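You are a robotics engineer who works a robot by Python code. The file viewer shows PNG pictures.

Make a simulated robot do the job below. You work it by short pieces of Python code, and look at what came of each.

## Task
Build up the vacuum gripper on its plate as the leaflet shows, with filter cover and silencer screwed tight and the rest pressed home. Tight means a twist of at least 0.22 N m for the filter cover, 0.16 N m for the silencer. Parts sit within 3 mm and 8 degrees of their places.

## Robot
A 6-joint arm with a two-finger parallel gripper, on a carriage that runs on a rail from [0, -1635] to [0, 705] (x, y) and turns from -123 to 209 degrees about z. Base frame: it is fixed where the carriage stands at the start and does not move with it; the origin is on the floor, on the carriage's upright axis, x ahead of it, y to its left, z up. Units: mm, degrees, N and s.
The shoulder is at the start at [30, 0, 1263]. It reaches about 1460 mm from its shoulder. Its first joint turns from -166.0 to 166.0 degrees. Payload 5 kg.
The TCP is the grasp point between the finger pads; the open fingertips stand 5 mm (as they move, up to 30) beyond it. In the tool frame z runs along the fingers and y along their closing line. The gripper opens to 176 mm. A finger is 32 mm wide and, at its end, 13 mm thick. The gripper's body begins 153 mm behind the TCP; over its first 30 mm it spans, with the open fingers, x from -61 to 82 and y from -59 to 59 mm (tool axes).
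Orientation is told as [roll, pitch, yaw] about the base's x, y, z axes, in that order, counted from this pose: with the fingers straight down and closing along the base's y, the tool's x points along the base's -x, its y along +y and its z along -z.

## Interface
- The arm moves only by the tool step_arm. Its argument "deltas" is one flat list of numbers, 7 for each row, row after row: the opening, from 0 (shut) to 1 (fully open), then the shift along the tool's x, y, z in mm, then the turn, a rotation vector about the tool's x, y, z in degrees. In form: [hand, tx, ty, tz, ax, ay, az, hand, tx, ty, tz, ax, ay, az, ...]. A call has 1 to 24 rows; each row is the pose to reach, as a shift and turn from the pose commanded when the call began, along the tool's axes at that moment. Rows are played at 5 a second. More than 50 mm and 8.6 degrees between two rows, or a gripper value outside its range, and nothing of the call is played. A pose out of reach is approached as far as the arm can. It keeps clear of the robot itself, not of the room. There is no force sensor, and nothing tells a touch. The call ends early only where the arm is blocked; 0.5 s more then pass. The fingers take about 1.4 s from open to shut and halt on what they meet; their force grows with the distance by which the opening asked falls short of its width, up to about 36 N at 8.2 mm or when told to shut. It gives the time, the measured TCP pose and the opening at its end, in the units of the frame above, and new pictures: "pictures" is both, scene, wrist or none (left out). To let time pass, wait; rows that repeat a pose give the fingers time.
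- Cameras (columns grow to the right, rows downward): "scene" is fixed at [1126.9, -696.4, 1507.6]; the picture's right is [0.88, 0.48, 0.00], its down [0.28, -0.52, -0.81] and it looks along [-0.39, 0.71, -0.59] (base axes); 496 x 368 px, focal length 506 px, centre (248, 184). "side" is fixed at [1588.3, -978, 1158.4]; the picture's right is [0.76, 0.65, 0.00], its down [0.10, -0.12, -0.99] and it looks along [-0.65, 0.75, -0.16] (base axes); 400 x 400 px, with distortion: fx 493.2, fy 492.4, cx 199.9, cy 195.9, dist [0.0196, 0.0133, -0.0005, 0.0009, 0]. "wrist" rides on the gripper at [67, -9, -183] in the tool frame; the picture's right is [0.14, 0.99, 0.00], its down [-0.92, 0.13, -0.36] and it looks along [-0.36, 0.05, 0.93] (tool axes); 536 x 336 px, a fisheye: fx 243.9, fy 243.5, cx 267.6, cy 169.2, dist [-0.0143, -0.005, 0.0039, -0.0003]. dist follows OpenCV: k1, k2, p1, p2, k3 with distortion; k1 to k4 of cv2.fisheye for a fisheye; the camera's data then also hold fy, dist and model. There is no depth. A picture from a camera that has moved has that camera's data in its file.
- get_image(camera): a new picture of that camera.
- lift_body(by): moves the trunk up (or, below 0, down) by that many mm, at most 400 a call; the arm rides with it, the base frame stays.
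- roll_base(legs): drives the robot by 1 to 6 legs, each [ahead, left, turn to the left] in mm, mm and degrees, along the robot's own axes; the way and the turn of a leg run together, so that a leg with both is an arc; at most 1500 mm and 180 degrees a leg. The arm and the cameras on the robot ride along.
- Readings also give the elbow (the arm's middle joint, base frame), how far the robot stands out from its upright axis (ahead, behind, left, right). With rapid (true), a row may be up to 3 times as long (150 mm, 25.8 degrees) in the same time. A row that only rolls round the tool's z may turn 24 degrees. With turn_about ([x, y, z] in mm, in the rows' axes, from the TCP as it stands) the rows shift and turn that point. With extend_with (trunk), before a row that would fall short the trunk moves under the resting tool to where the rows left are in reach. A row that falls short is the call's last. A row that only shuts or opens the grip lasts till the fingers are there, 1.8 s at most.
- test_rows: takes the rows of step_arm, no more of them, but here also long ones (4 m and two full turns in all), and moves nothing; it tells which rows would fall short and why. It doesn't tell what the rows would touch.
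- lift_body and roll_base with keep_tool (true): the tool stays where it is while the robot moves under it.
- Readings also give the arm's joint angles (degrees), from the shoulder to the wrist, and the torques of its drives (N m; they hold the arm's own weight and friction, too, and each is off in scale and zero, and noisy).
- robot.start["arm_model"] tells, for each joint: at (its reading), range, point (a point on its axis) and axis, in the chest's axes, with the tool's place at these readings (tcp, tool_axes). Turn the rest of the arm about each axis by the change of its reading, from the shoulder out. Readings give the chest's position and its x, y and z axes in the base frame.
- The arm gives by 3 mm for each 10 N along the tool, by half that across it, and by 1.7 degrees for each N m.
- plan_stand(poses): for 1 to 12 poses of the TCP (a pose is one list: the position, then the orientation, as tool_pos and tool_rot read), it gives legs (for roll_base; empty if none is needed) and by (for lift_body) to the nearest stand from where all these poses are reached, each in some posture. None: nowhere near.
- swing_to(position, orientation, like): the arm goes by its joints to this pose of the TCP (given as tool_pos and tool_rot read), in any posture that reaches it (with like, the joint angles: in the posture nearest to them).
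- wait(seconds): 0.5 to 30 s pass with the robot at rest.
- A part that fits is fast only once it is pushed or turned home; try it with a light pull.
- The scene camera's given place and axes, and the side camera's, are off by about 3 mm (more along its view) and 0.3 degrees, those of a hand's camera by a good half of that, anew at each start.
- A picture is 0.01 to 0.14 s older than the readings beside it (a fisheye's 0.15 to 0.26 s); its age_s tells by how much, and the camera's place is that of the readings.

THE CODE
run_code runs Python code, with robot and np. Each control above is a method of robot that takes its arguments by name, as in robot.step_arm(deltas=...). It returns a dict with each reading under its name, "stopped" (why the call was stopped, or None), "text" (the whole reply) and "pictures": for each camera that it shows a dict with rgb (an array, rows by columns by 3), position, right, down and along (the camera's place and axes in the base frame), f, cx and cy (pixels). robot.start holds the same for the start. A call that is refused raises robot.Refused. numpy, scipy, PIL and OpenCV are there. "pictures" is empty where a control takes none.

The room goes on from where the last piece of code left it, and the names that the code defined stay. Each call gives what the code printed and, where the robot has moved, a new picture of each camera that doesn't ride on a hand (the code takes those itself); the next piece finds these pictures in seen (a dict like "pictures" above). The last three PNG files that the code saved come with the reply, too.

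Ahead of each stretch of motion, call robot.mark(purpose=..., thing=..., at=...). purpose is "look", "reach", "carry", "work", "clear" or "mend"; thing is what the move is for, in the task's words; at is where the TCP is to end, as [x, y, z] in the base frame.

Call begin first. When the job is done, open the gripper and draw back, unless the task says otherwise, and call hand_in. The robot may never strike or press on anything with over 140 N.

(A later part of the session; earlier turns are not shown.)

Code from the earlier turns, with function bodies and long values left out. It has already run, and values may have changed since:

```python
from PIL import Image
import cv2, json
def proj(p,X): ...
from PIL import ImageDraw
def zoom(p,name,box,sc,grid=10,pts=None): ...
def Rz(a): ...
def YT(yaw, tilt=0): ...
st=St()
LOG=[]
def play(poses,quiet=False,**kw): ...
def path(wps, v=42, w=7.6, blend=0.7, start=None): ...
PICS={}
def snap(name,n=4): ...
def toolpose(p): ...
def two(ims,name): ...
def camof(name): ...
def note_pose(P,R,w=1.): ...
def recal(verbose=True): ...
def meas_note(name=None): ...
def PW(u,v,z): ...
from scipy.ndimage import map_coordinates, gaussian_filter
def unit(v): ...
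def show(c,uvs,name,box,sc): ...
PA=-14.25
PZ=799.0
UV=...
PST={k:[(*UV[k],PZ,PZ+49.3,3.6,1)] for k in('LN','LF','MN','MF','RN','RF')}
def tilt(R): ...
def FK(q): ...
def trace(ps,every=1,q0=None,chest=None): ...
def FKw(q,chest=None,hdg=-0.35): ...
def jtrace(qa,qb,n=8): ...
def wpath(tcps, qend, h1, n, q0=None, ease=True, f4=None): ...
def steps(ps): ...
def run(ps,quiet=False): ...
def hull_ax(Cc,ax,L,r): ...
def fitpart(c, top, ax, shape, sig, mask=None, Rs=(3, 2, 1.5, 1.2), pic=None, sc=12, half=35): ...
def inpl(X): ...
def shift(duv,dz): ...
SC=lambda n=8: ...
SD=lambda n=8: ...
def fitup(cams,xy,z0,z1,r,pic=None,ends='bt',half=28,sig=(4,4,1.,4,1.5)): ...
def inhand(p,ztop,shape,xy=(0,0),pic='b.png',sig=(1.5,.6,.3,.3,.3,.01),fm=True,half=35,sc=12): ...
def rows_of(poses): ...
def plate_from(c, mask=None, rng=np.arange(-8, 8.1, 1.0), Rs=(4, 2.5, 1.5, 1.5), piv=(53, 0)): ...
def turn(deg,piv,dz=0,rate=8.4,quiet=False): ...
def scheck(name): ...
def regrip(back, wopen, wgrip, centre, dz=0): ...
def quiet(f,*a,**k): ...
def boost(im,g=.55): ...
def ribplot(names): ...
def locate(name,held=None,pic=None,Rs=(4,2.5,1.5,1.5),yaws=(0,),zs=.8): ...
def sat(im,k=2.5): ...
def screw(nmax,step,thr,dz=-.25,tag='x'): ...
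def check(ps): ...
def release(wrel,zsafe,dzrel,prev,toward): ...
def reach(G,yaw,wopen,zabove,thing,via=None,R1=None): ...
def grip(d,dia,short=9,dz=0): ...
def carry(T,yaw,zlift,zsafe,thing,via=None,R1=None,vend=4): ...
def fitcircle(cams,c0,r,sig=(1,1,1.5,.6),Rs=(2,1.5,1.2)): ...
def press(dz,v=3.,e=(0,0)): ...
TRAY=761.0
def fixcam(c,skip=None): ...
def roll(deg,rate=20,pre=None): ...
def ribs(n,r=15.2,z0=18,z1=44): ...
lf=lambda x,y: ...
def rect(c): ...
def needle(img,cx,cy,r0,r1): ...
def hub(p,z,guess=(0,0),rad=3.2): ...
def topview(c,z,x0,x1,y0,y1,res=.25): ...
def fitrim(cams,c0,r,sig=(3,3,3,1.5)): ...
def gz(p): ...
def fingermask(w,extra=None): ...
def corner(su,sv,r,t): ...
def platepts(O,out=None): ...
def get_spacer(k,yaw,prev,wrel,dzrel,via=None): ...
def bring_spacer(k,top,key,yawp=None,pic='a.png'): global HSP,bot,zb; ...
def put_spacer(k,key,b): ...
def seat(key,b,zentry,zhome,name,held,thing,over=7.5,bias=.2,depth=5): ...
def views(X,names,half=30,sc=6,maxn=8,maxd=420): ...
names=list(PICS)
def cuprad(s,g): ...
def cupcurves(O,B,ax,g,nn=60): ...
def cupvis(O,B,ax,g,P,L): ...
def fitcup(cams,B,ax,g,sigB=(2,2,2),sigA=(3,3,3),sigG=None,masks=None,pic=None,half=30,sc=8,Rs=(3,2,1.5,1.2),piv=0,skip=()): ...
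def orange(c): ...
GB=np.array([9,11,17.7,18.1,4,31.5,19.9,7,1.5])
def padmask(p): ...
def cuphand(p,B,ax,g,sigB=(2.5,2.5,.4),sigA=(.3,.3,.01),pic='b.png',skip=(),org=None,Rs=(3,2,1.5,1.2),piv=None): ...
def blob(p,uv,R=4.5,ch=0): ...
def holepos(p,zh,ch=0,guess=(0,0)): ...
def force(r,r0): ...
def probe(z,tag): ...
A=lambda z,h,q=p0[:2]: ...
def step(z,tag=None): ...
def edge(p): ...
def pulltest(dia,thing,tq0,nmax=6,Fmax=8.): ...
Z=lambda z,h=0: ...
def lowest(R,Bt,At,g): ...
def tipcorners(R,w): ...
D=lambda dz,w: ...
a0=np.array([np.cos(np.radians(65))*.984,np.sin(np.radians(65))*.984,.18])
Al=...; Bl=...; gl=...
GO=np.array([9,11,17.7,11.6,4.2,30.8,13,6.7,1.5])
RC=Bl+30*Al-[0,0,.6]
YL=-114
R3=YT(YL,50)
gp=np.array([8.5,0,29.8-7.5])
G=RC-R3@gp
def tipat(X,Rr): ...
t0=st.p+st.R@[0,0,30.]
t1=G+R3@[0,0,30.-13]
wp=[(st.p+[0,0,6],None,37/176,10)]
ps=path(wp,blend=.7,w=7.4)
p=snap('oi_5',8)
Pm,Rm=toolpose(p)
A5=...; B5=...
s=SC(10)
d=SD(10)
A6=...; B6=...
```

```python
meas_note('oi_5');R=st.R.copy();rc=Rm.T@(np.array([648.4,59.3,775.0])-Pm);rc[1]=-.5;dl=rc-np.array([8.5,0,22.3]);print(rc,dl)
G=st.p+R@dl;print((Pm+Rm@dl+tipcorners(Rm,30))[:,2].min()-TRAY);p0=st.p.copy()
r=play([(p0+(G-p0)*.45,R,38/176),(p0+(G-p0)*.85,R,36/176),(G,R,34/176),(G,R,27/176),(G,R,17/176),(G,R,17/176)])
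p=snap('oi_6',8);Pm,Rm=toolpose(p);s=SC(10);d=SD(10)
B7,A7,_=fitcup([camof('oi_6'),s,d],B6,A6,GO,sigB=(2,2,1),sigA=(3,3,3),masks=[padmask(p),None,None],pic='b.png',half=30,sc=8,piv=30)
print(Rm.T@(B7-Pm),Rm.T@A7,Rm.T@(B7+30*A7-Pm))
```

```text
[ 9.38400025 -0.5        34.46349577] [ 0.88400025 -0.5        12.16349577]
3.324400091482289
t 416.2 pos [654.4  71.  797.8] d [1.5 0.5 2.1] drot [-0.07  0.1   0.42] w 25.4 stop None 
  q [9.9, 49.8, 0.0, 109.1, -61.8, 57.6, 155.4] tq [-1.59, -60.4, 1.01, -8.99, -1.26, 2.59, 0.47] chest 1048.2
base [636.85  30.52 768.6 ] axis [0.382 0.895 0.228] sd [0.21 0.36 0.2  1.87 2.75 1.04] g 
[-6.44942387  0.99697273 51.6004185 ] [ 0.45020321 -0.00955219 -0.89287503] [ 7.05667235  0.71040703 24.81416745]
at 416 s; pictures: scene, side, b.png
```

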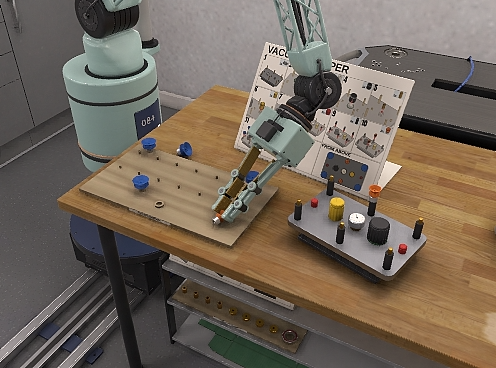

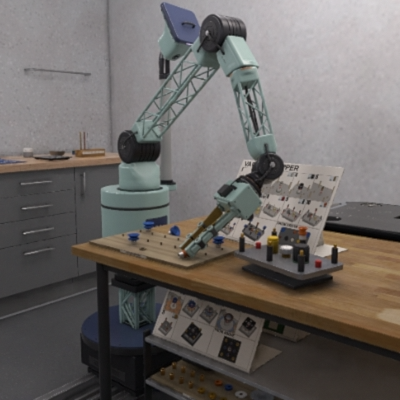

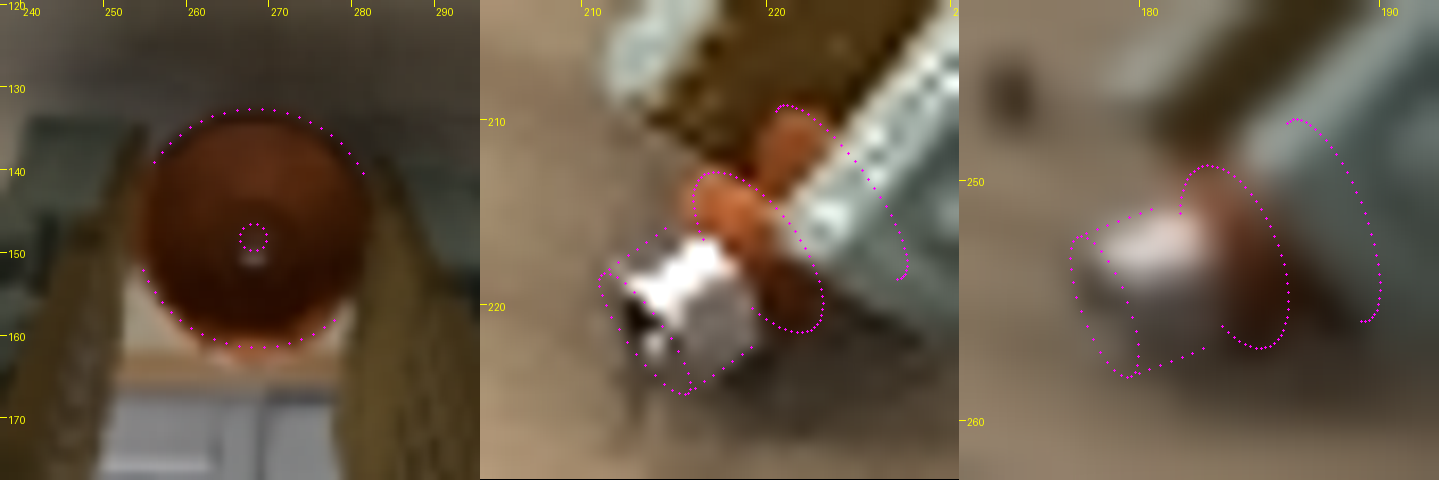

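```python
At=unit(np.array([.47,0,-.883]));Bt=np.array([7.3,.1,24.5])-30*At
R4=YT(YL,-28);print(R4@At);T=PW(*UV['MN'],854)-R4@Bt
robot.mark(purpose='carry',thing='orange cup',at=[float(a) for a in T])
p0=st.p.copy();R=st.R
ps=path([(p0+[0,0,14],R,None,12),(p0+[4,0,50],YT(YL,42),None,24),(np.r_[750,58,918],YT(YL,8),None),(T+[-22,0,26],R4,None),(T+[0,0,18],R4,None,16),(T+[0,0,7],R4,None,12),(T,R4,None,4)],blend=.6)
for P_,R_,_ in ps[::2]: print((P_+R_@Bt).round(),end=' ')
check(ps);r=play(ps)
p=snap('oi_7',10);HC=hull_ax(Bt+15*At,At,33,14)
P,R=locate('oi_7',HC,'a.png')
Bh,Ah=cuphand(p,Bt,At,GO,sigB=(1.5,1,1),sigA=(2,3,2),org=False,piv=30);print(inpl(P+R@Bh),R@Ah,inpl(P+R@Bt))
s=SC(12);d=SD(12);X=PW(*UV['MN'],858)
two([show(c,proj(c,cupcurves(c['position'],P+R@Bh,R@Ah,GO,24)[0]),None,(int(proj(c,X)[0])-18,int(proj(c,X)[1])-18,int(proj(c,X)[0])+18,int(proj(c,X)[1])+18),16) for c in(s,d)],'c.png')
```

```text
[0.00017972 0.00040365 0.9999999 ]
[635.  31. 770.] [638.  33. 796.] [665.  36. 824.] [708.  41. 847.] [756.  47. 868.] [817.  59. 872.] [877.  70. 878.] [914.  73. 872.] [917.  73. 858.] [917.  73. 854.] t 420.1 pos [910.1  56.  903.1] d [ 0.6 -0.3  0.9] drot [0.16 0.12 0.09] w 25.4 stop None 
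  q [32.3, 52.8, 0.0, 68.8, 30.6, 66.4, 66.9] tq [-0.61, -72.8, 1.42, -17.96, 0.63, 1.01, 0.56] chest 1048.2
oi_7 fix [ 0.26 -0.59  1.33  0.09  0.   -0.08] sd [0.3  0.21 0.32] tool in plate axes [ -2.5  -78.63 904.11] rms 0.3 n 647
base [-7.03  0.89 51.38] axis [ 0.434 -0.008 -0.901] sd [0.33 0.18 0.98 1.08 2.24 1.81] g 
[  1.28 -60.91 855.52] [-0.02217932 -0.03817348  0.99902496] [  0.51 -60.76 855.98]
at 420 s; pictures: scene, side, a.png, b.png, c.png
```

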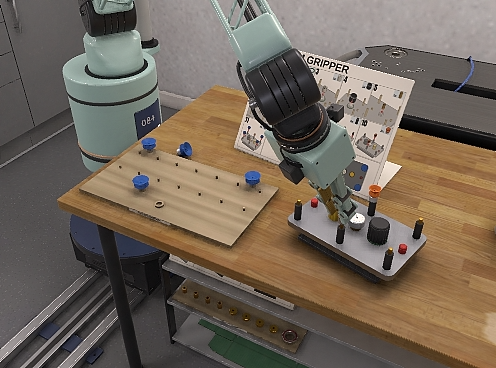

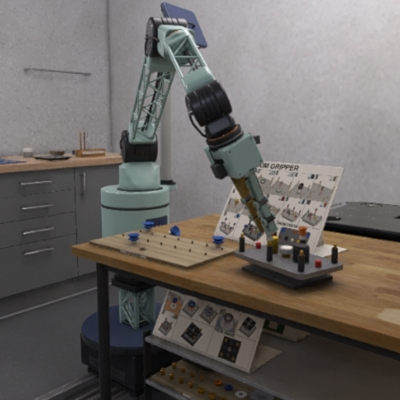

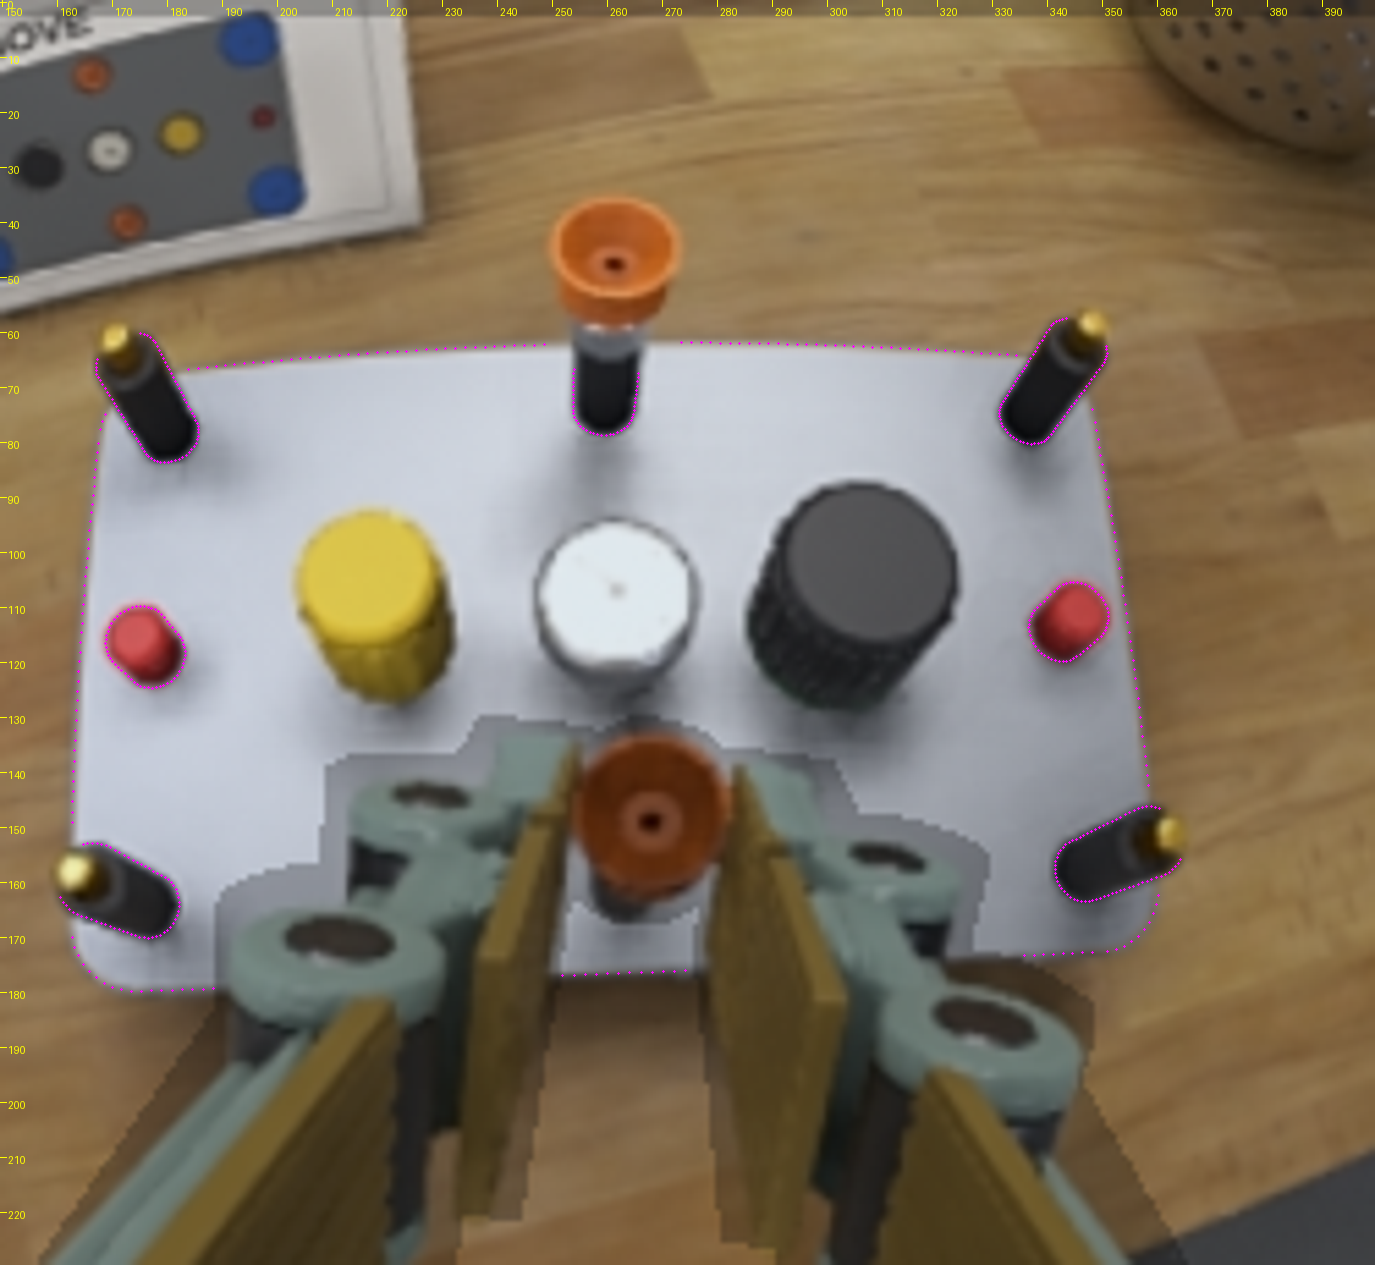

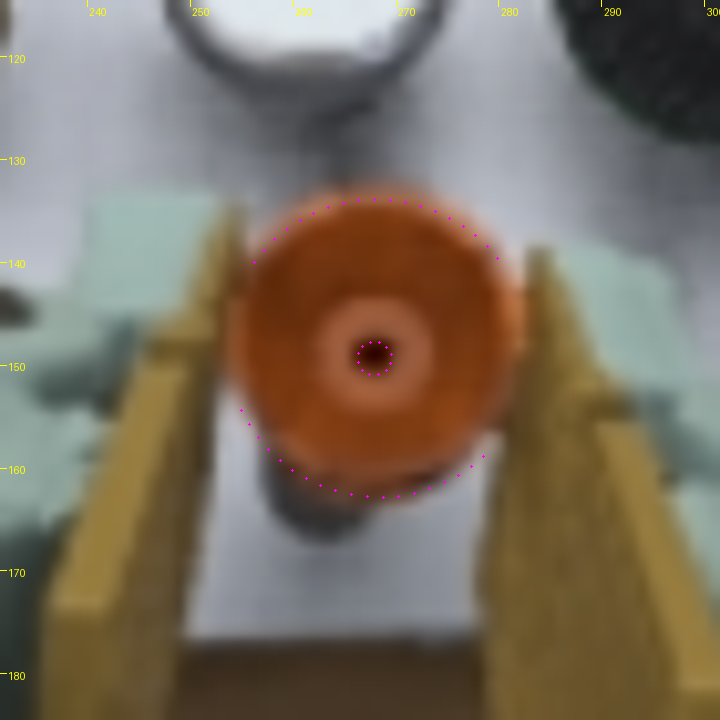

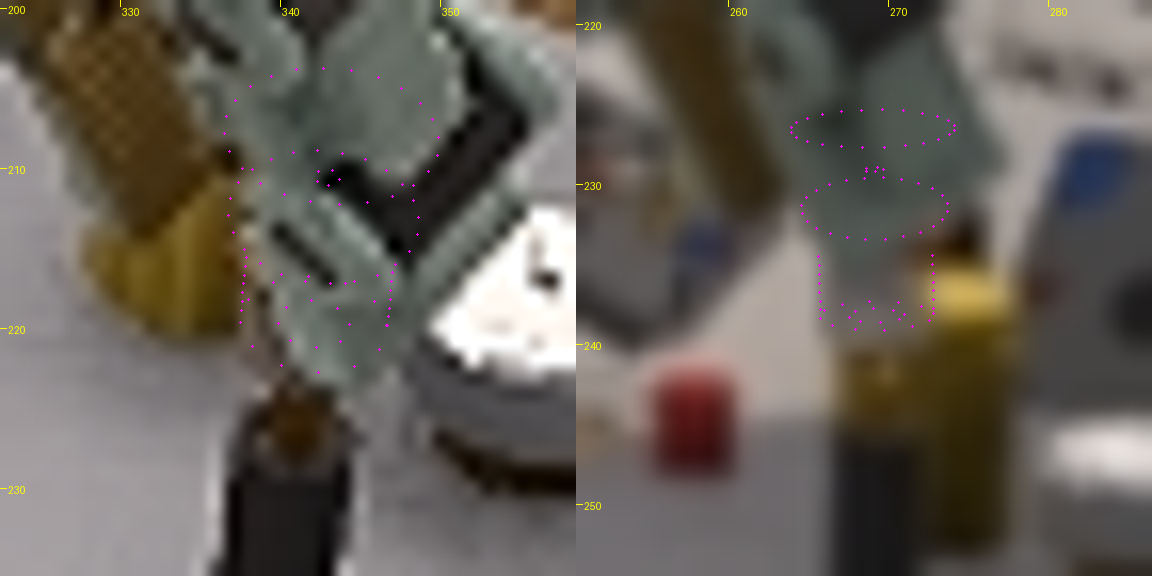

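```python
bot=Bh-2.0*Ah;b=inpl(P+R@bot);b[0]=1.1;print(b);tqM=np.array([0,-72.8,0,-17.9,0,0,0])
ok=seat('MN',b,848.3,838.8,'oi_8',HC,'orange cup',over=9,bias=0,depth=4.5);print(ok,force(st.last,tqM))
p=PICS[list(PICS)[-1]]
B8,A8=cuphand(p,Bh,Ah,GO,sigB=(1.5,1,1),sigA=(2,3,2),org=False,piv=30)
s=SC(12);d=SD(12);X=PW(*UV['MN'],845)
two([zoom(c,None,(int(proj(c,X)[0])-16,int(proj(c,X)[1])-20,int(proj(c,X)[0])+16,int(proj(c,X)[1])+16),16,pts=[proj(c,PW(*UV['MN'],839))]) for c in(s,d)],'c.png')
```

```text
[  1.1  -60.82 853.52]
t 421.3 pos [909.2  56.8 898.6] d [ 0.5 -0.2  6.1] drot [ 0.26 -0.4  -0.14] w 25.4 stop None 
  q [32.4, 52.8, 0.0, 69.6, 31.2, 65.7, 66.1] tq [-1.76, -58.4, 2.55, -12.23, -1.2, 0.65, 0.51] chest 1048.4
oi_8a fix [-1.14 -0.07 -0.71  0.05  0.05  0.  ] sd [0.3  0.2  0.31] tool in plate axes [ -4.83 -78.15 898.49] rms 0.29 n 648
  part at [ -0.64 -60.17 847.98] aim 843.8
  NOT ENTERED
False [15.3 14.3]
base [-6.18  1.07 51.86] axis [ 0.4   -0.016 -0.916] sd [0.33 0.19 0.98 0.99 2.28 1.84] g
at 421 s; pictures: scene, side, b.png, c.png
```

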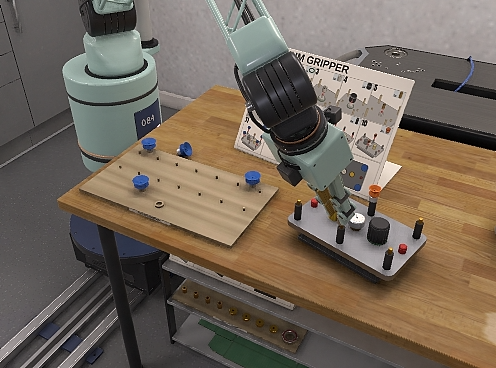

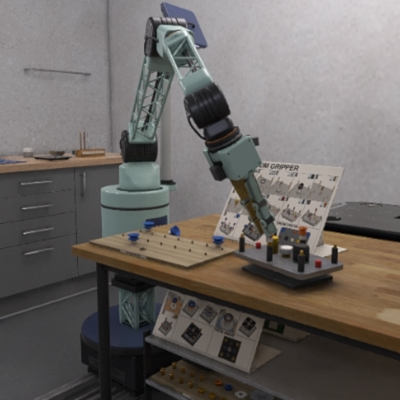

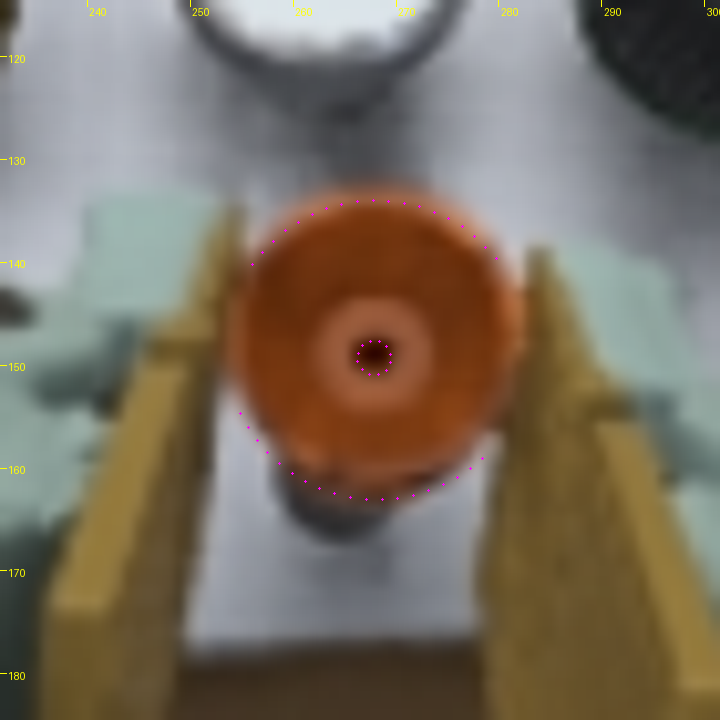

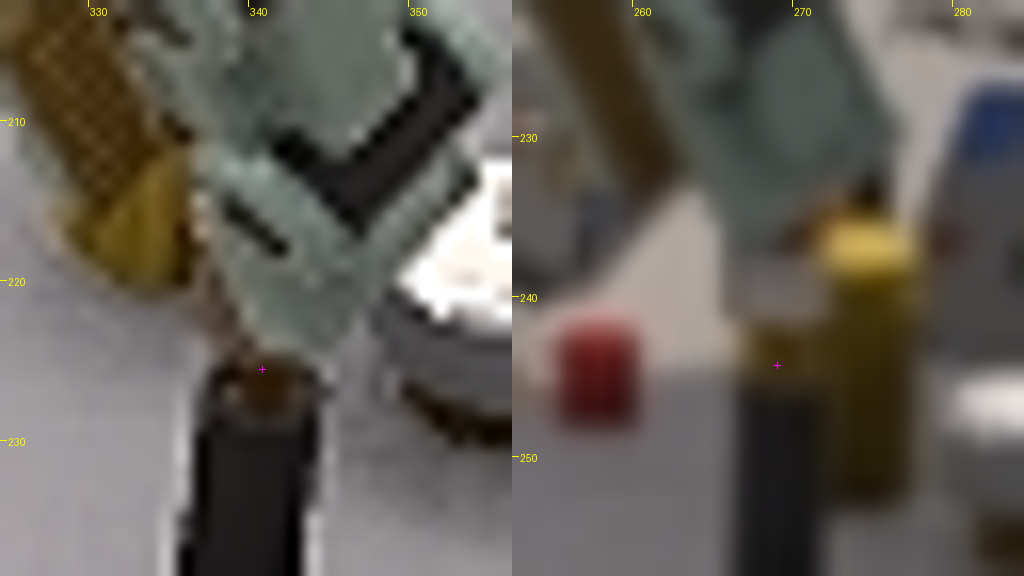

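```python
s=SC(24);d=SD(24);np.set_printoptions(linewidth=200)
Xs=lambda z:PW(*UV['MN'],z)
for c,nm in((s,'scene'),(d,'side')):
    print(nm,'mm/px',(np.linalg.norm(Xs(850)-c['position'])/c['f']).round(2))
    e=unit(np.cross([0,0,1],c['position']-Xs(850)))
    print(' dir in plate',(Rz(-PA)@e).round(2))
    for z in(822,832,843,851,853,855):
        xs=np.arange(-14,14.1,2.);Q=Xs(z)+np.outer(xs,e);uv=proj(c,Q)
        a=np.stack([map_coordinates(c['rgb'][...,j].astype(float),[uv[:,1],uv[:,0]],order=3) for j in range(3)],1)
        print(z,a.mean(1).round().astype(int))
ims=[]
for c in(s,d):
    e=unit(np.cross([0,0,1],c['position']-Xs(850)));xs,zs=np.meshgrid(np.arange(-20,20,.07),np.arange(875,815,-.07));Q=Xs(0)+xs[...,None]*e+zs[...,None]*[0,0,1]
    uv=proj(c,Q.reshape(-1,3)).reshape(*xs.shape,2).astype(np.float32);im=Image.fromarray(cv2.remap(c['rgb'],uv[...,0],uv[...,1],cv2.INTER_LANCZOS4));dr=ImageDraw.Draw(im)
    for x in(-9,-7.6,0,7.6,9):
        for z in range(816,875,2): dr.point(((x+20)/.07,(875-z)/.07),fill=(255,0,255));dr.point(((x+20)/.07,(875-z)/.07+1),fill=(255,0,255))
    ims.append(im)
two(ims,'c.png');p=snap('oi_9',12);zoom(p,'a.png',(244,126,292,174),18)
```

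```text
scene mm/px 2.05
 dir in plate [0.87 0.49 0.  ]
822 [157 153 163 171   8  33  31  29  28  25  19  66 146 129 126]
832 [144 141 157 113  45  51  45  32  31  50  22  77 126  96 105]
843 [114 109 113 107  78  73  60 120 109 102 110 108 118 118  92]
851 [ 58  28  67  67  76 111 106  97  92  86  85  87  92  87  71]
853 [ 62  20  59  72  90 109  98  91  82  95  85  84  83  99  66]
855 [ 64  33  50  90 109 105  98 106  95 109  89  70  83 103  76]
side mm/px 2.6
 dir in plate [0.68 0.73 0.  ]
822 [106 107 105  91  57  32  26  26  25  23  25  30  29  24  23]
832 [105 105 104  92  57  31  26  26  25  23  24  31  35  29  27]
843 [163 162 161 148 112  74  51  43  44  50  48  41  40  37  35]
851 [167 166 144 104  94  99 101 100  99  99  93  74  52  42  40]
853 [167 166 143 103  92  96  97  94  94  96  92  79  64  58  53]
855 [167 166 143 101  88  90  91  89  90  93  96  97  96  95  90]
at 421 s; pictures: c.png, a.png
```

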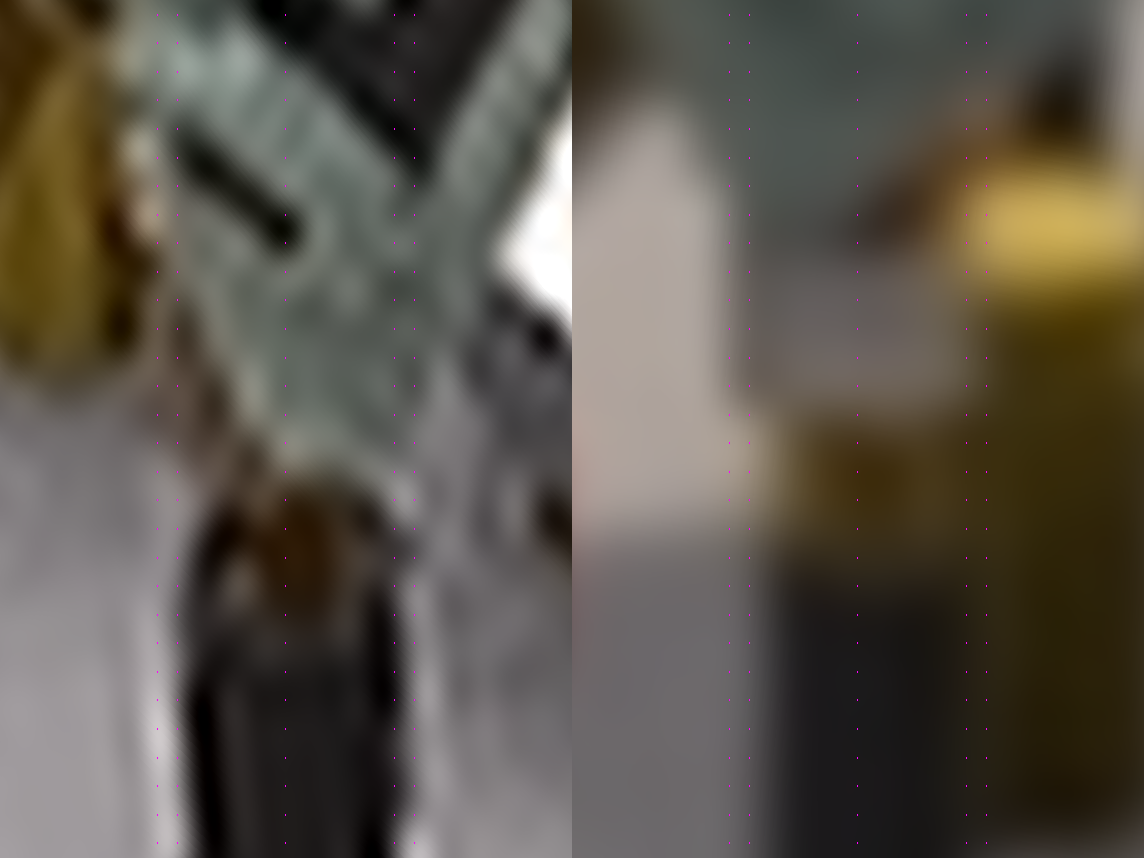

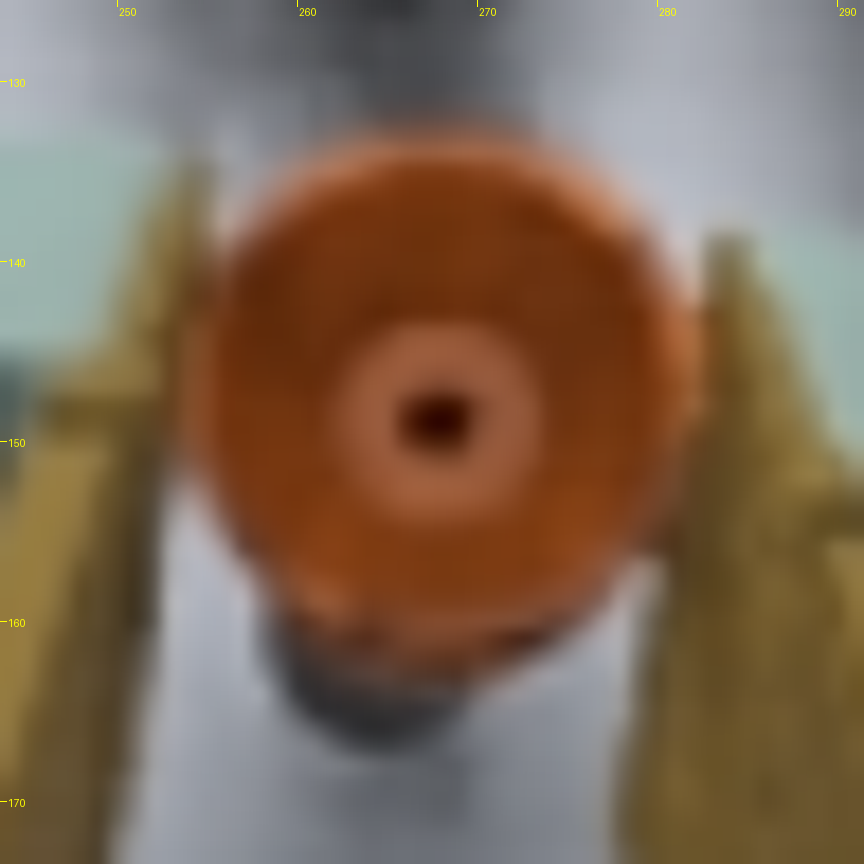

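```python
P,R=locate('oi_9',HC)
A0=unit(np.array([np.sin(np.radians(32.5)),-.02,-np.cos(np.radians(32.5))]));B0=np.array([8.0,.3,25.5])-30.8*A0
B9,A9=cuphand(p,B0,A0,GO,sigB=(1,1,1),sigA=(3,3,3),org=False,piv=30,Rs=(1.5,1.2,1.,1.));print(inpl(P+R@B9),Rz(-PA)@R@A9)
p7=PICS['oi_7'];B9b,A9b=cuphand(p7,B0,A0,GO,sigB=(1,1,1),sigA=(3,3,3),org=False,piv=30,Rs=(1.5,1.2,1.,1.),pic='a.png');print(inpl(P+R@B9b),Rz(-PA)@R@A9b)
```

```text
oi_9 fix [-1.14 -0.06 -0.65  0.04  0.05  0.  ] sd [0.3 0.2 0.3] tool in plate axes [ -4.83 -78.14 898.55] rms 0.29 n 648
base [-10.22   1.41  51.06] axis [ 0.532 -0.027 -0.846] sd [0.32 0.21 0.95 1.71 1.39 2.56] g 
[ -0.67 -63.27 848.8 ] [-0.01855032  0.06799563  0.99751315]
base [-10.13   1.57  51.13] axis [ 0.527 -0.028 -0.849] sd [0.32 0.22 0.95 1.74 1.82 2.58] g 
[ -0.5  -63.18 848.79] [-0.02057012  0.06259348  0.9978271 ]
at 421 s; pictures: b.png, a.png
```

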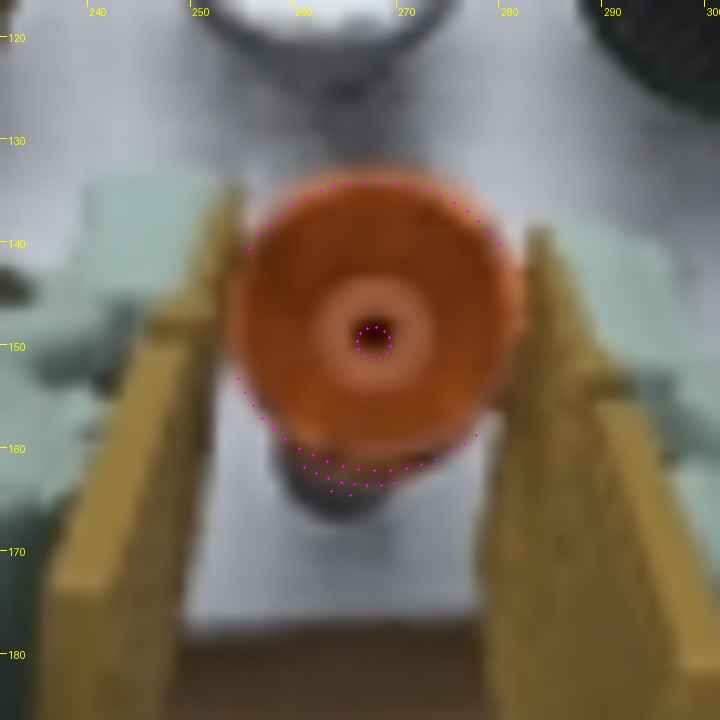

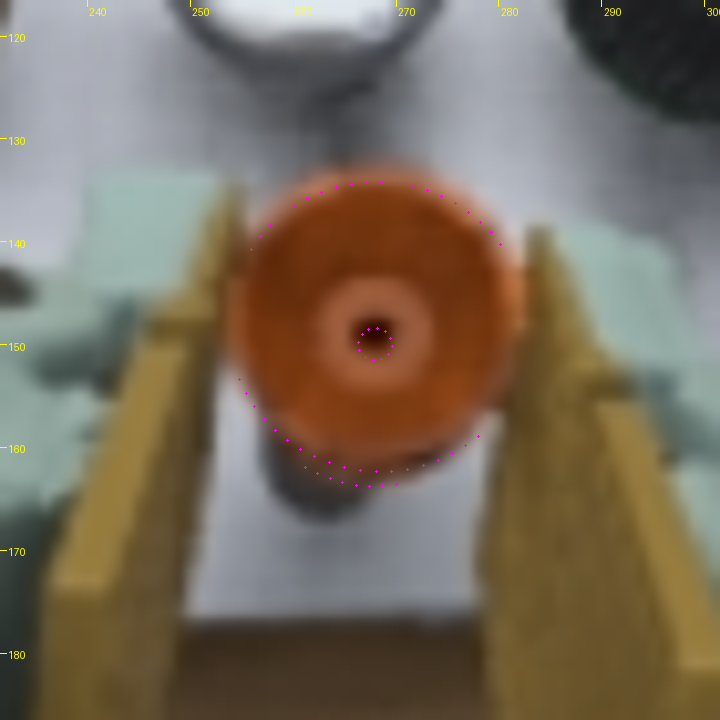

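```python
bot=R.T@(PW(-.6,-62.0,848.3)-P);At=unit(np.array([.53,-.02,-.848]));print(bot)
R5=YT(YL,-31.5);T=PW(*UV['MN'],850.3)-R5@bot
robot.mark(purpose='mend',thing='orange cup',at=[float(a) for a in T])
p0=st.p.copy();R0_=st.R
r=play([(p0+[0,0,5],R0_,st.h),(p0+[0,0,8],R0_,st.h),(T+[0,0,.5],R5,st.h),(T,R5,st.h),(T,R5,st.h)])
p=snap('oi_10',8);P,R=locate('oi_10',HC,zs=1.2);b=inpl(P+R@bot);print(b,Rz(-PA)@R@At,blob(p,(267.8,149),ch=1),blob(PICS['oi_9'],(267.8,149),ch=1))
```

```text
[-9.35239834  1.26076822 52.10164181]
t 422.5 pos [908.5  56.3 900. ] d [0.5 0.8 0.4] drot [-0.06  0.12  0.15] w 25.4 stop None 
  q [33.3, 53.4, 0.0, 69.1, 33.8, 67.4, 64.2] tq [-2.71, -71.61, 1.24, -18.23, 0.79, 0.95, 0.45] chest 1048.2
oi_10 fix [-0.65 -0.46 -0.87  0.06  0.02 -0.  ] sd [0.29 0.21 0.32] tool in plate axes [ -5.21 -78.75 899.48] rms 0.31 n 673
[ -0.83 -59.98 850.17] [-0.01635576  0.01188683  0.99979558] [267.82834646 148.91653543] [267.84210526 148.91866029]
at 422 s; pictures: scene, side
```

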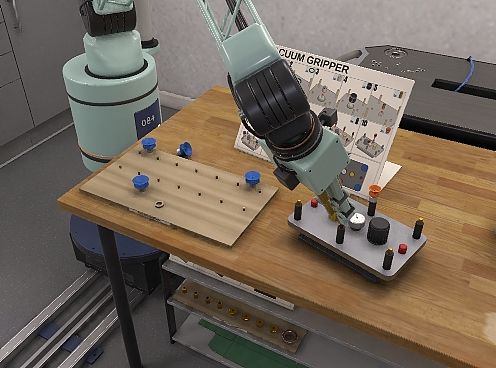

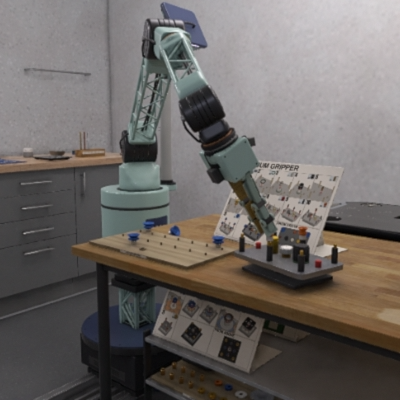

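```python
tqM=np.array([0,-72.3,0,-18.1,0,0,0])
ok=seat('MN',b,848.3,838.8,'oi_11',HC,'orange cup',over=8,bias=0,depth=3.8);print(ok,force(st.last,tqM))
p=PICS[list(PICS)[-1]];print(blob(p,(267.8,149),ch=1))
zoom(p,'a.png',(244,126,292,174),14)
```

```text
t 423.4 pos [907.8  56.8 896.2] d [-0.8  1.6  2.3] drot [0.13 0.04 0.05] w 25.4 stop None 
  q [33.4, 53.7, 0.0, 69.0, 34.0, 67.4, 63.9] tq [-0.35, -66.73, 1.1, -16.67, -0.04, -0.09, 0.3] chest 1048.3
oi_11a fix [-0.18 -0.32 -0.46  0.06  0.03 -0.05] sd [0.29 0.2  0.31] tool in plate axes [ -4.41 -79.57 896.68] rms 0.31 n 672
  part at [ -0.02 -60.65 847.42] aim 844.5
  NOT ENTERED
False [5.9 3.7]
[267.84839204 148.90658499]
at 423 s; pictures: scene, side, a.png
```

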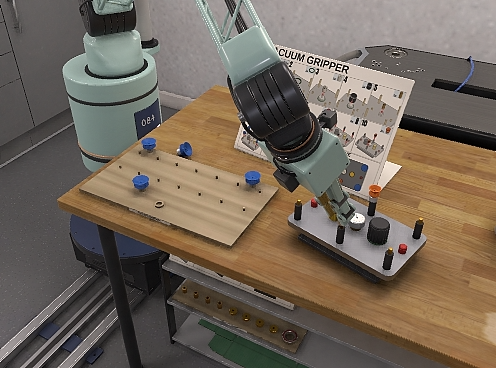

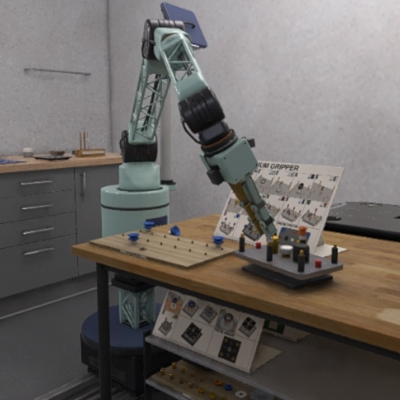

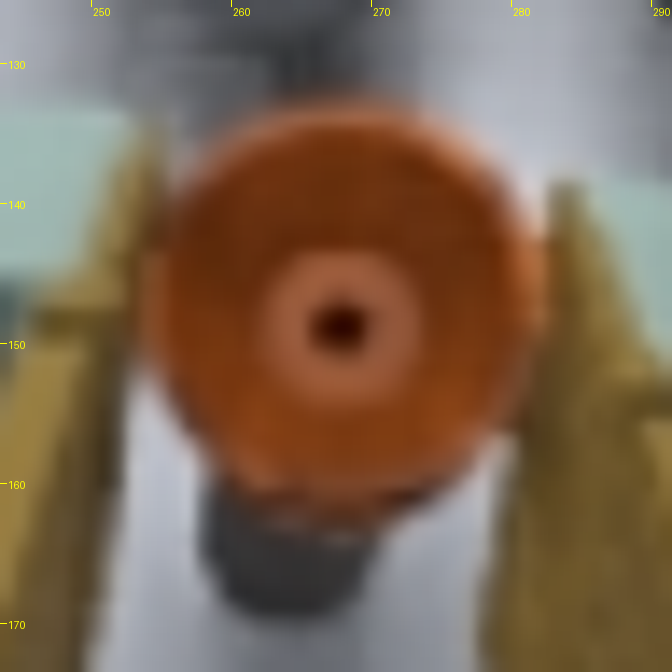

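```python
def sideview(key,zl=(822,832,849,851,853),pic='c.png',n=24):
    s=SC(n);d=SD(n);Xs=lambda z:PW(*UV[key],z);ims=[]
    for c,nm in((s,'scene'),(d,'side')):
        e=unit(np.cross([0,0,1],c['position']-Xs(850)));print(nm,' dir in plate',(Rz(-PA)@e).round(2))
        for z in zl:
            xs=np.arange(-14,14.1,2.);uv=proj(c,Xs(z)+np.outer(xs,e))
            print(z,np.mean([map_coordinates(c['rgb'][...,j].astype(float),[uv[:,1],uv[:,0]],order=3) for j in range(3)],0).round().astype(int))
        xs,zs=np.meshgrid(np.arange(-24,24,.08),np.arange(880,815,-.08));Q=Xs(0)+xs[...,None]*e+zs[...,None]*[0,0,1]
        uv=proj(c,Q.reshape(-1,3)).reshape(*xs.shape,2).astype(np.float32);im=Image.fromarray(cv2.remap(c['rgb'],uv[...,0],uv[...,1],cv2.INTER_LANCZOS4));dr=ImageDraw.Draw(im)
        for x in(-9,0,9):
            for z in range(816,880,2): X_,Y_=(x+24)/.08,(880-z)/.08;dr.line([(X_,Y_),(X_,Y_+2)],fill=(255,0,255))
        for z in(839,848.3): dr.line([(0,(880-z)/.08),(30,(880-z)/.08)],fill=(255,255,0))
        ims.append(im)
    two(ims,pic)
sideview('MN',(832,845,847,849,851,853))
```

```text
scene  dir in plate [0.87 0.49 0.  ]
832 [144 142 158 111  40  47  35  21  19  42  18  78 127 100 103]
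845 [104 109 105 103  80  82 117 112 107  92  86  91  98 116 102]
847 [ 90  89 103 102  73  81 127 101 104  85  87  81  93 105  74]
849 [ 69  61  87  86  84  96 111 100  92  76  78  81  90  90  68]
851 [ 55  32  45  83 108 109 106  96  98 105  91  83  79  90  79]
853 [ 60  28  24 102 126 113 118  92 103 118 104  83  84 105  82]
side  dir in plate [0.68 0.73 0.  ]
832 [105 105 104  92  57  31  25  26  25  23  24  29  33  29  26]
845 [162 162 159 144 111  84  74  71  67  62  58  52  44  40  38]
847 [163 163 155 130 104  92  92  92  88  84  81  73  56  44  41]
849 [164 166 153 119  98  95  98  98  96  95  96  86  63  45  41]
851 [165 168 154 115  94  92  95  93  91  92  94  84  62  46  41]
853 [166 169 154 113  91  89  90  88  85  88  91  85  72  63  57]
at 423 s; pictures: c.png
```

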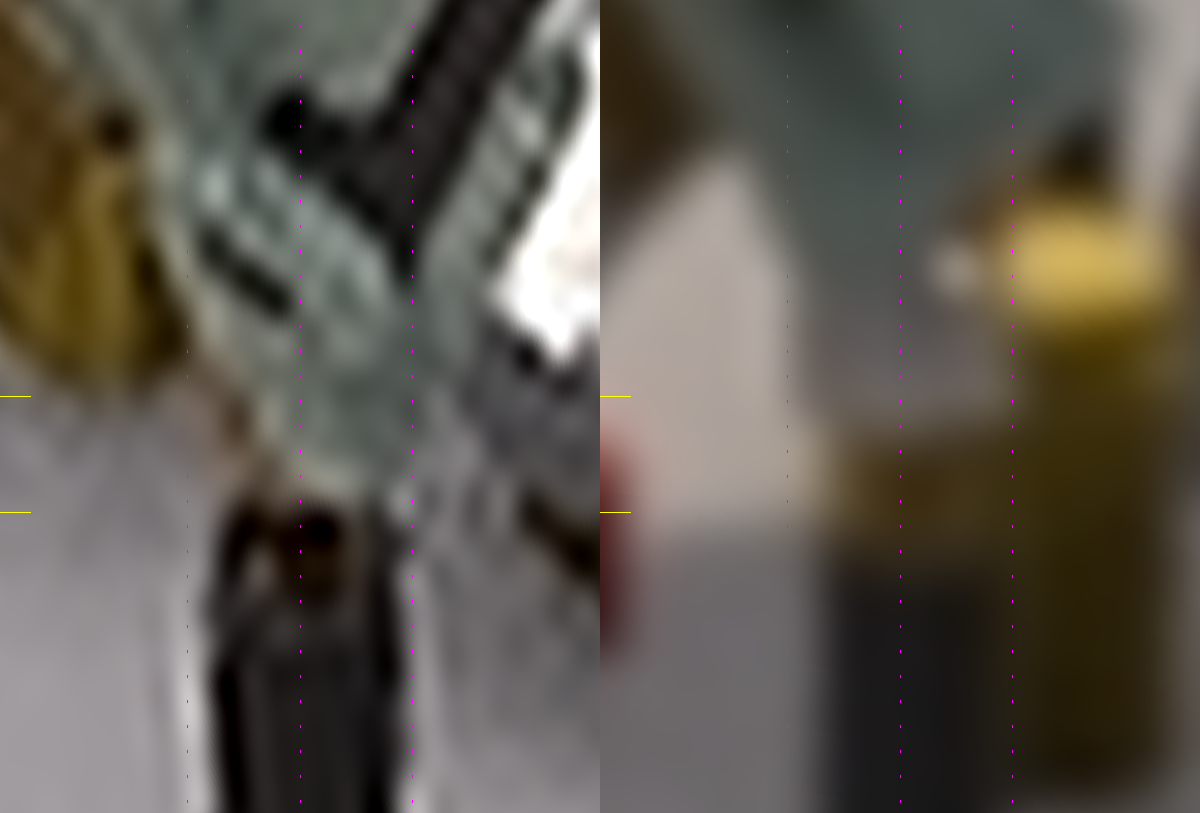

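```python
robot.mark(purpose='work',thing='orange cup',at=[float(a) for a in shift((0,1.2),-7)])
r=play([(shift((0,.7),0),st.R,st.h),(shift((0,1.4),-.5),st.R,st.h),(shift((0,1.4),-1),st.R,st.h)]);print(force(r,tqM))
p=snap('oi_12',6);P,R=locate('oi_12',HC,zs=1.2);b=inpl(P+R@bot);print(b,blob(p,(267.8,149),ch=1))
```

```text
t 424.0 pos [907.9  57.2 895.8] d [-1.1  0.7  2.9] drot [0.16 0.12 0.2 ] w 25.4 stop None 
  q [33.3, 53.8, 0.0, 68.8, 33.9, 67.6, 64.1] tq [-2.45, -66.01, 2.0, -16.56, 0.2, -0.73, 0.45] chest 1048.3
[6.7 4. ]
oi_12 fix [-0.27 -0.48 -0.31  0.08  0.02 -0.03] sd [0.29 0.2  0.32] tool in plate axes [ -4.75 -78.92 895.95] rms 0.31 n 673
[ -0.49 -59.97 846.69] [267.83903134 148.97578348]
at 424 s; pictures: scene, side
```

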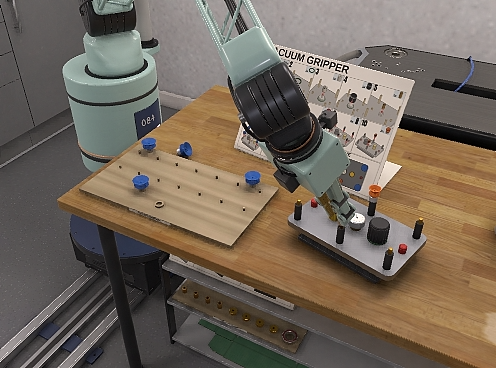

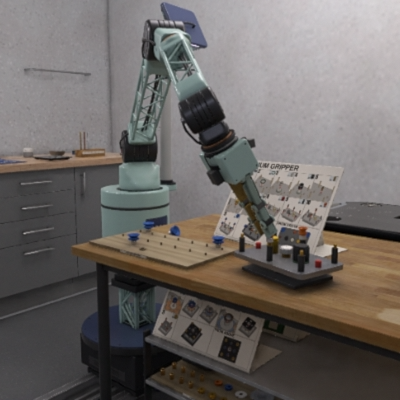

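```python
def wrench(r,t0,pt):
    q=np.array(r['joint angles'],float);P0,R0w,_=FKw(q);x0=P0+R0w@pt;J=[]
    for j in(0,1,3,4,5,6):
        dq=np.zeros(7);dq[j]=.01;P1,R1w,_=FKw(q+dq);J.append((P1+R1w@pt-x0)/np.radians(.01)/1000)
    J=np.array(J);dt=(np.array(r['joint torques'])-np.array(t0))[[0,1,3,4,5,6]];w=1/np.array([.8,1.3,.8,.18,.18,.1])
    F=np.linalg.lstsq(J*w[:,None],-dt*w,rcond=None)[0];return (Rz(-PA)@F).round(1)
L=[l[3] for l in LOG[-5:]]
for l in L: print(l['clock'],l['tool_pos'],l['joint torques'])
t0=L[-3]['joint torques']
print(wrench(L[-2],t0,bot),wrench(L[-1],t0,bot),wrench(L[-4],L[-5]['joint torques'],bot))
```

```text
420.1 [910.1, 56.0, 903.1] [-0.61, -72.8, 1.42, -17.96, 0.63, 1.01, 0.56]
421.3 [909.2, 56.8, 898.6] [-1.76, -58.4, 2.55, -12.23, -1.2, 0.65, 0.51]
422.5 [908.5, 56.3, 900.0] [-2.71, -71.61, 1.24, -18.23, 0.79, 0.95, 0.45]
423.4 [907.8, 56.8, 896.2] [-0.35, -66.73, 1.1, -16.67, -0.04, -0.09, 0.3]
424.0 [907.9, 57.2, 895.8] [-2.45, -66.01, 2.0, -16.56, 0.2, -0.73, 0.45]
[-1.   1.7  4.7] [-3.1  0.4  7. ] [ 0.9 -1.5 14.1]
at 424 s; pictures: none, as the robot has not moved
```

```python
r=play([(shift((-.8,.1),-.5),st.R,st.h),(shift((-.9,.1),-2),st.R,st.h),(shift((-.9,.1),-3),st.R,st.h)]);print(wrench(r,t0,bot))
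p=snap('oi_13',6);P,R=locate('oi_13',HC,zs=1.2);b=inpl(P+R@bot);print(b,blob(p,(267.8,149),ch=1))
```

```text
t 424.8 pos [908.   55.9 890.8] d [-0.1 -0.9  0.9] drot [-0.18  0.08  0.1 ] w 25.4 stop None 
  q [33.2, 53.8, 0.0, 69.5, 34.0, 66.7, 63.8] tq [-0.96, -71.82, 1.2, -18.86, 0.73, 0.97, 0.39] chest 1048.2
[ 0.3  1.2 -1.3]
oi_13 fix [ 0.8   0.21  0.24  0.09  0.01 -0.08] sd [0.28 0.19 0.31] tool in plate axes [ -5.09 -78.04 890.87] rms 0.3 n 672
[ -0.68 -59.37 841.52] [267.83819242 149.01895044]
at 425 s; pictures: scene, side
```

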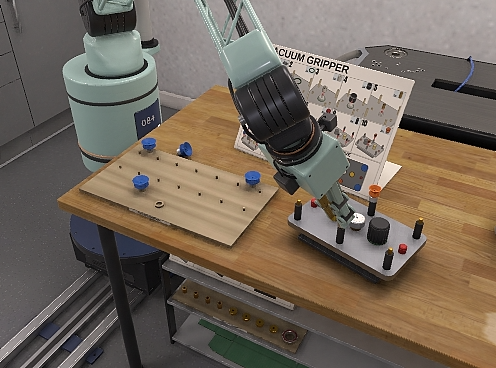

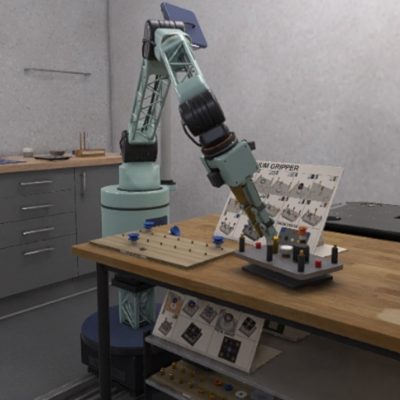

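```python
p0=st.p.copy();R=st.R;Z=lambda z,h=None:(np.r_[p0[:2],z],R,st.h if h is None else h/176)
zc=888.2
r=play([Z(887),Z(884),Z(zc-7),Z(zc-7)],quiet=True);print('press',r['tool_pos'],wrench(r,t0,bot),force(r,tqM));z0=r['tool_pos'][2]
p=snap('oi_14',6);P,Rl=locate('oi_14',HC,zs=1.2);print(inpl(P+Rl@bot),blob(p,(267.8,149),ch=1))
r=play([Z(z0-4),Z(z0-2),Z(z0-1.2)],quiet=True);print('eased',r['tool_pos'],wrench(r,t0,bot))
for dz in(-.2,.6,1.3):
    r=play([Z(z0+dz)],quiet=True);F=wrench(r,t0,bot);print('cmd',z0+dz,r['tool_pos'],F)
    if r['tool_pos'][2]>z0+1 or F[2]<-5: break
```

```text
press [909.4, 55.5, 887.5] [0.1 0.5 7.3] [ 8.3 10. ]
oi_14 fix [-0.74  0.98 -0.68  0.11  0.05 -0.05] sd [0.28 0.18 0.31] tool in plate axes [ -4.55 -78.1  886.3 ] rms 0.33 n 674
[ -0.33 -59.22 837.02] [267.67658791 148.92513041]
eased [909.7, 55.5, 887.5] [ 0.3  1.6 -1.8]
cmd 887.3 [909.7, 55.5, 887.5] [ 3.1 -0.5 -2.5]
cmd 888.1 [909.7, 55.6, 887.5] [ 0.6  0.6 -5.5]
at 427 s; pictures: scene, side
```

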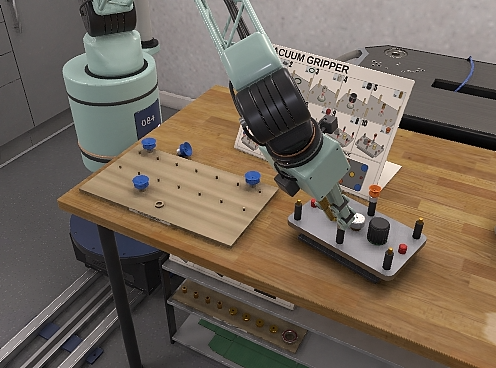

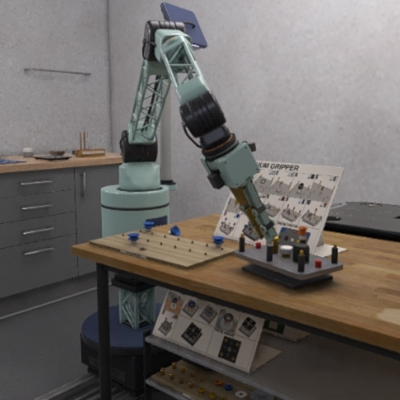

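```python
r=play([Z(884),Z(880),Z(877),Z(877)],quiet=True);print('press',r['tool_pos'],wrench(r,t0,bot),force(r,tqM));z1=r['tool_pos'][2]
PST['MN']=[(*UV['MN'],PZ,PZ+39.5,7.6,1),(*UV['MN'],PZ+39.5,PZ+70,12,0)]
up=-R[:,2];pr=np.r_[p0[:2],z1-3]
robot.mark(purpose='clear',thing='orange cup',at=[float(a) for a in pr+up*25+[0,0,20]])
ps=[Z(z1-6.5,27),Z(z1-3,37),Z(z1-2.5,37)];ps+=path([(pr+up*12+[0,0,8],R,37/176,14),(pr+up*22+[-8,0,34],R,40/176,24)],start=ps[-1],blend=.4)
play(ps)
p=snap('b4_0',6);P,Rl=locate('b4_0');note_pose(P,Rl,2);recal(False);print(st.p,P)
s=SC(10);d=SD(10)
Bm,Am,_=fitcup([orange(c) for c in(camof('b4_0'),s,d)],PW(*UV['MN'],839),[0,0,1],GO,sigB=(1,1,2),sigA=(3,3,.01),masks=[padmask(p),None,None],pic='b.png',half=26,sc=8,skip=('hole',));print(inpl(Bm))
CUP={}
for k,xy in(('b4',(643,204.6)),('b3',(410.6,57.7)),('b1',(317,212.5))):
    V=views([*xy,780],names,maxd=330);cs=[v[4] for v in V if v[3]<125 and v[3]>25][:3]
    CUP[k]=fitcup(cs+[s,d],[*xy,TRAY],[0,0,1],GB,sigB=(2,2,.3),sigA=(.01,.01,.01),pic='a.png' if k=='b4' else 'c.png' if k=='b1' else None,half=30,sc=5)[0]
```

```text
press [909.4, 55.4, 887.1] [ 2.3  1.1 16.6] [19.1 19.2]
t 430.2 pos [895.5  44.6 937.1] d [ 0.1 -1.7  0.2] drot [-0.14 -0.31  0.29] w 39.3 stop None 
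  q [34.3, 51.3, 0.0, 68.9, 33.3, 69.6, 64.4] tq [-0.56, -69.92, 1.6, -19.07, 1.09, 1.07, 0.23] chest 1047.2
b4_0 fix [ 0.32  0.17 -0.36  0.02  0.01 -0.04] sd [0.37 0.29 0.36] tool in plate axes [-13.67 -92.22 936.45] rms 0.3 n 619
[895.48573138  46.16249148 936.83802932] [895.80324461  44.93173891 936.45139091]
base [916.45  72.87 836.19] axis [0.036 0.012 0.999] sd [0.41 0.45 0.33 0.91 0.9  0.01] g 
[ -0.53 -60.06 836.19]
base [643.98 203.3  760.76] axis [ 0. -0.  1.] sd [0.45 0.6  0.28 0.01 0.01 0.01] g 
base [411.02  58.2  761.53] axis [0. 0. 1.] sd [0.09 0.14 0.12 0.01 0.01 0.01] g 
base [317.01 212.18 760.99] axis [0. 0. 1.] sd [0.59 0.63 0.28 0.01 0.01 0.01] g
at 430 s; pictures: scene, side, b.png, a.png, c.png
```

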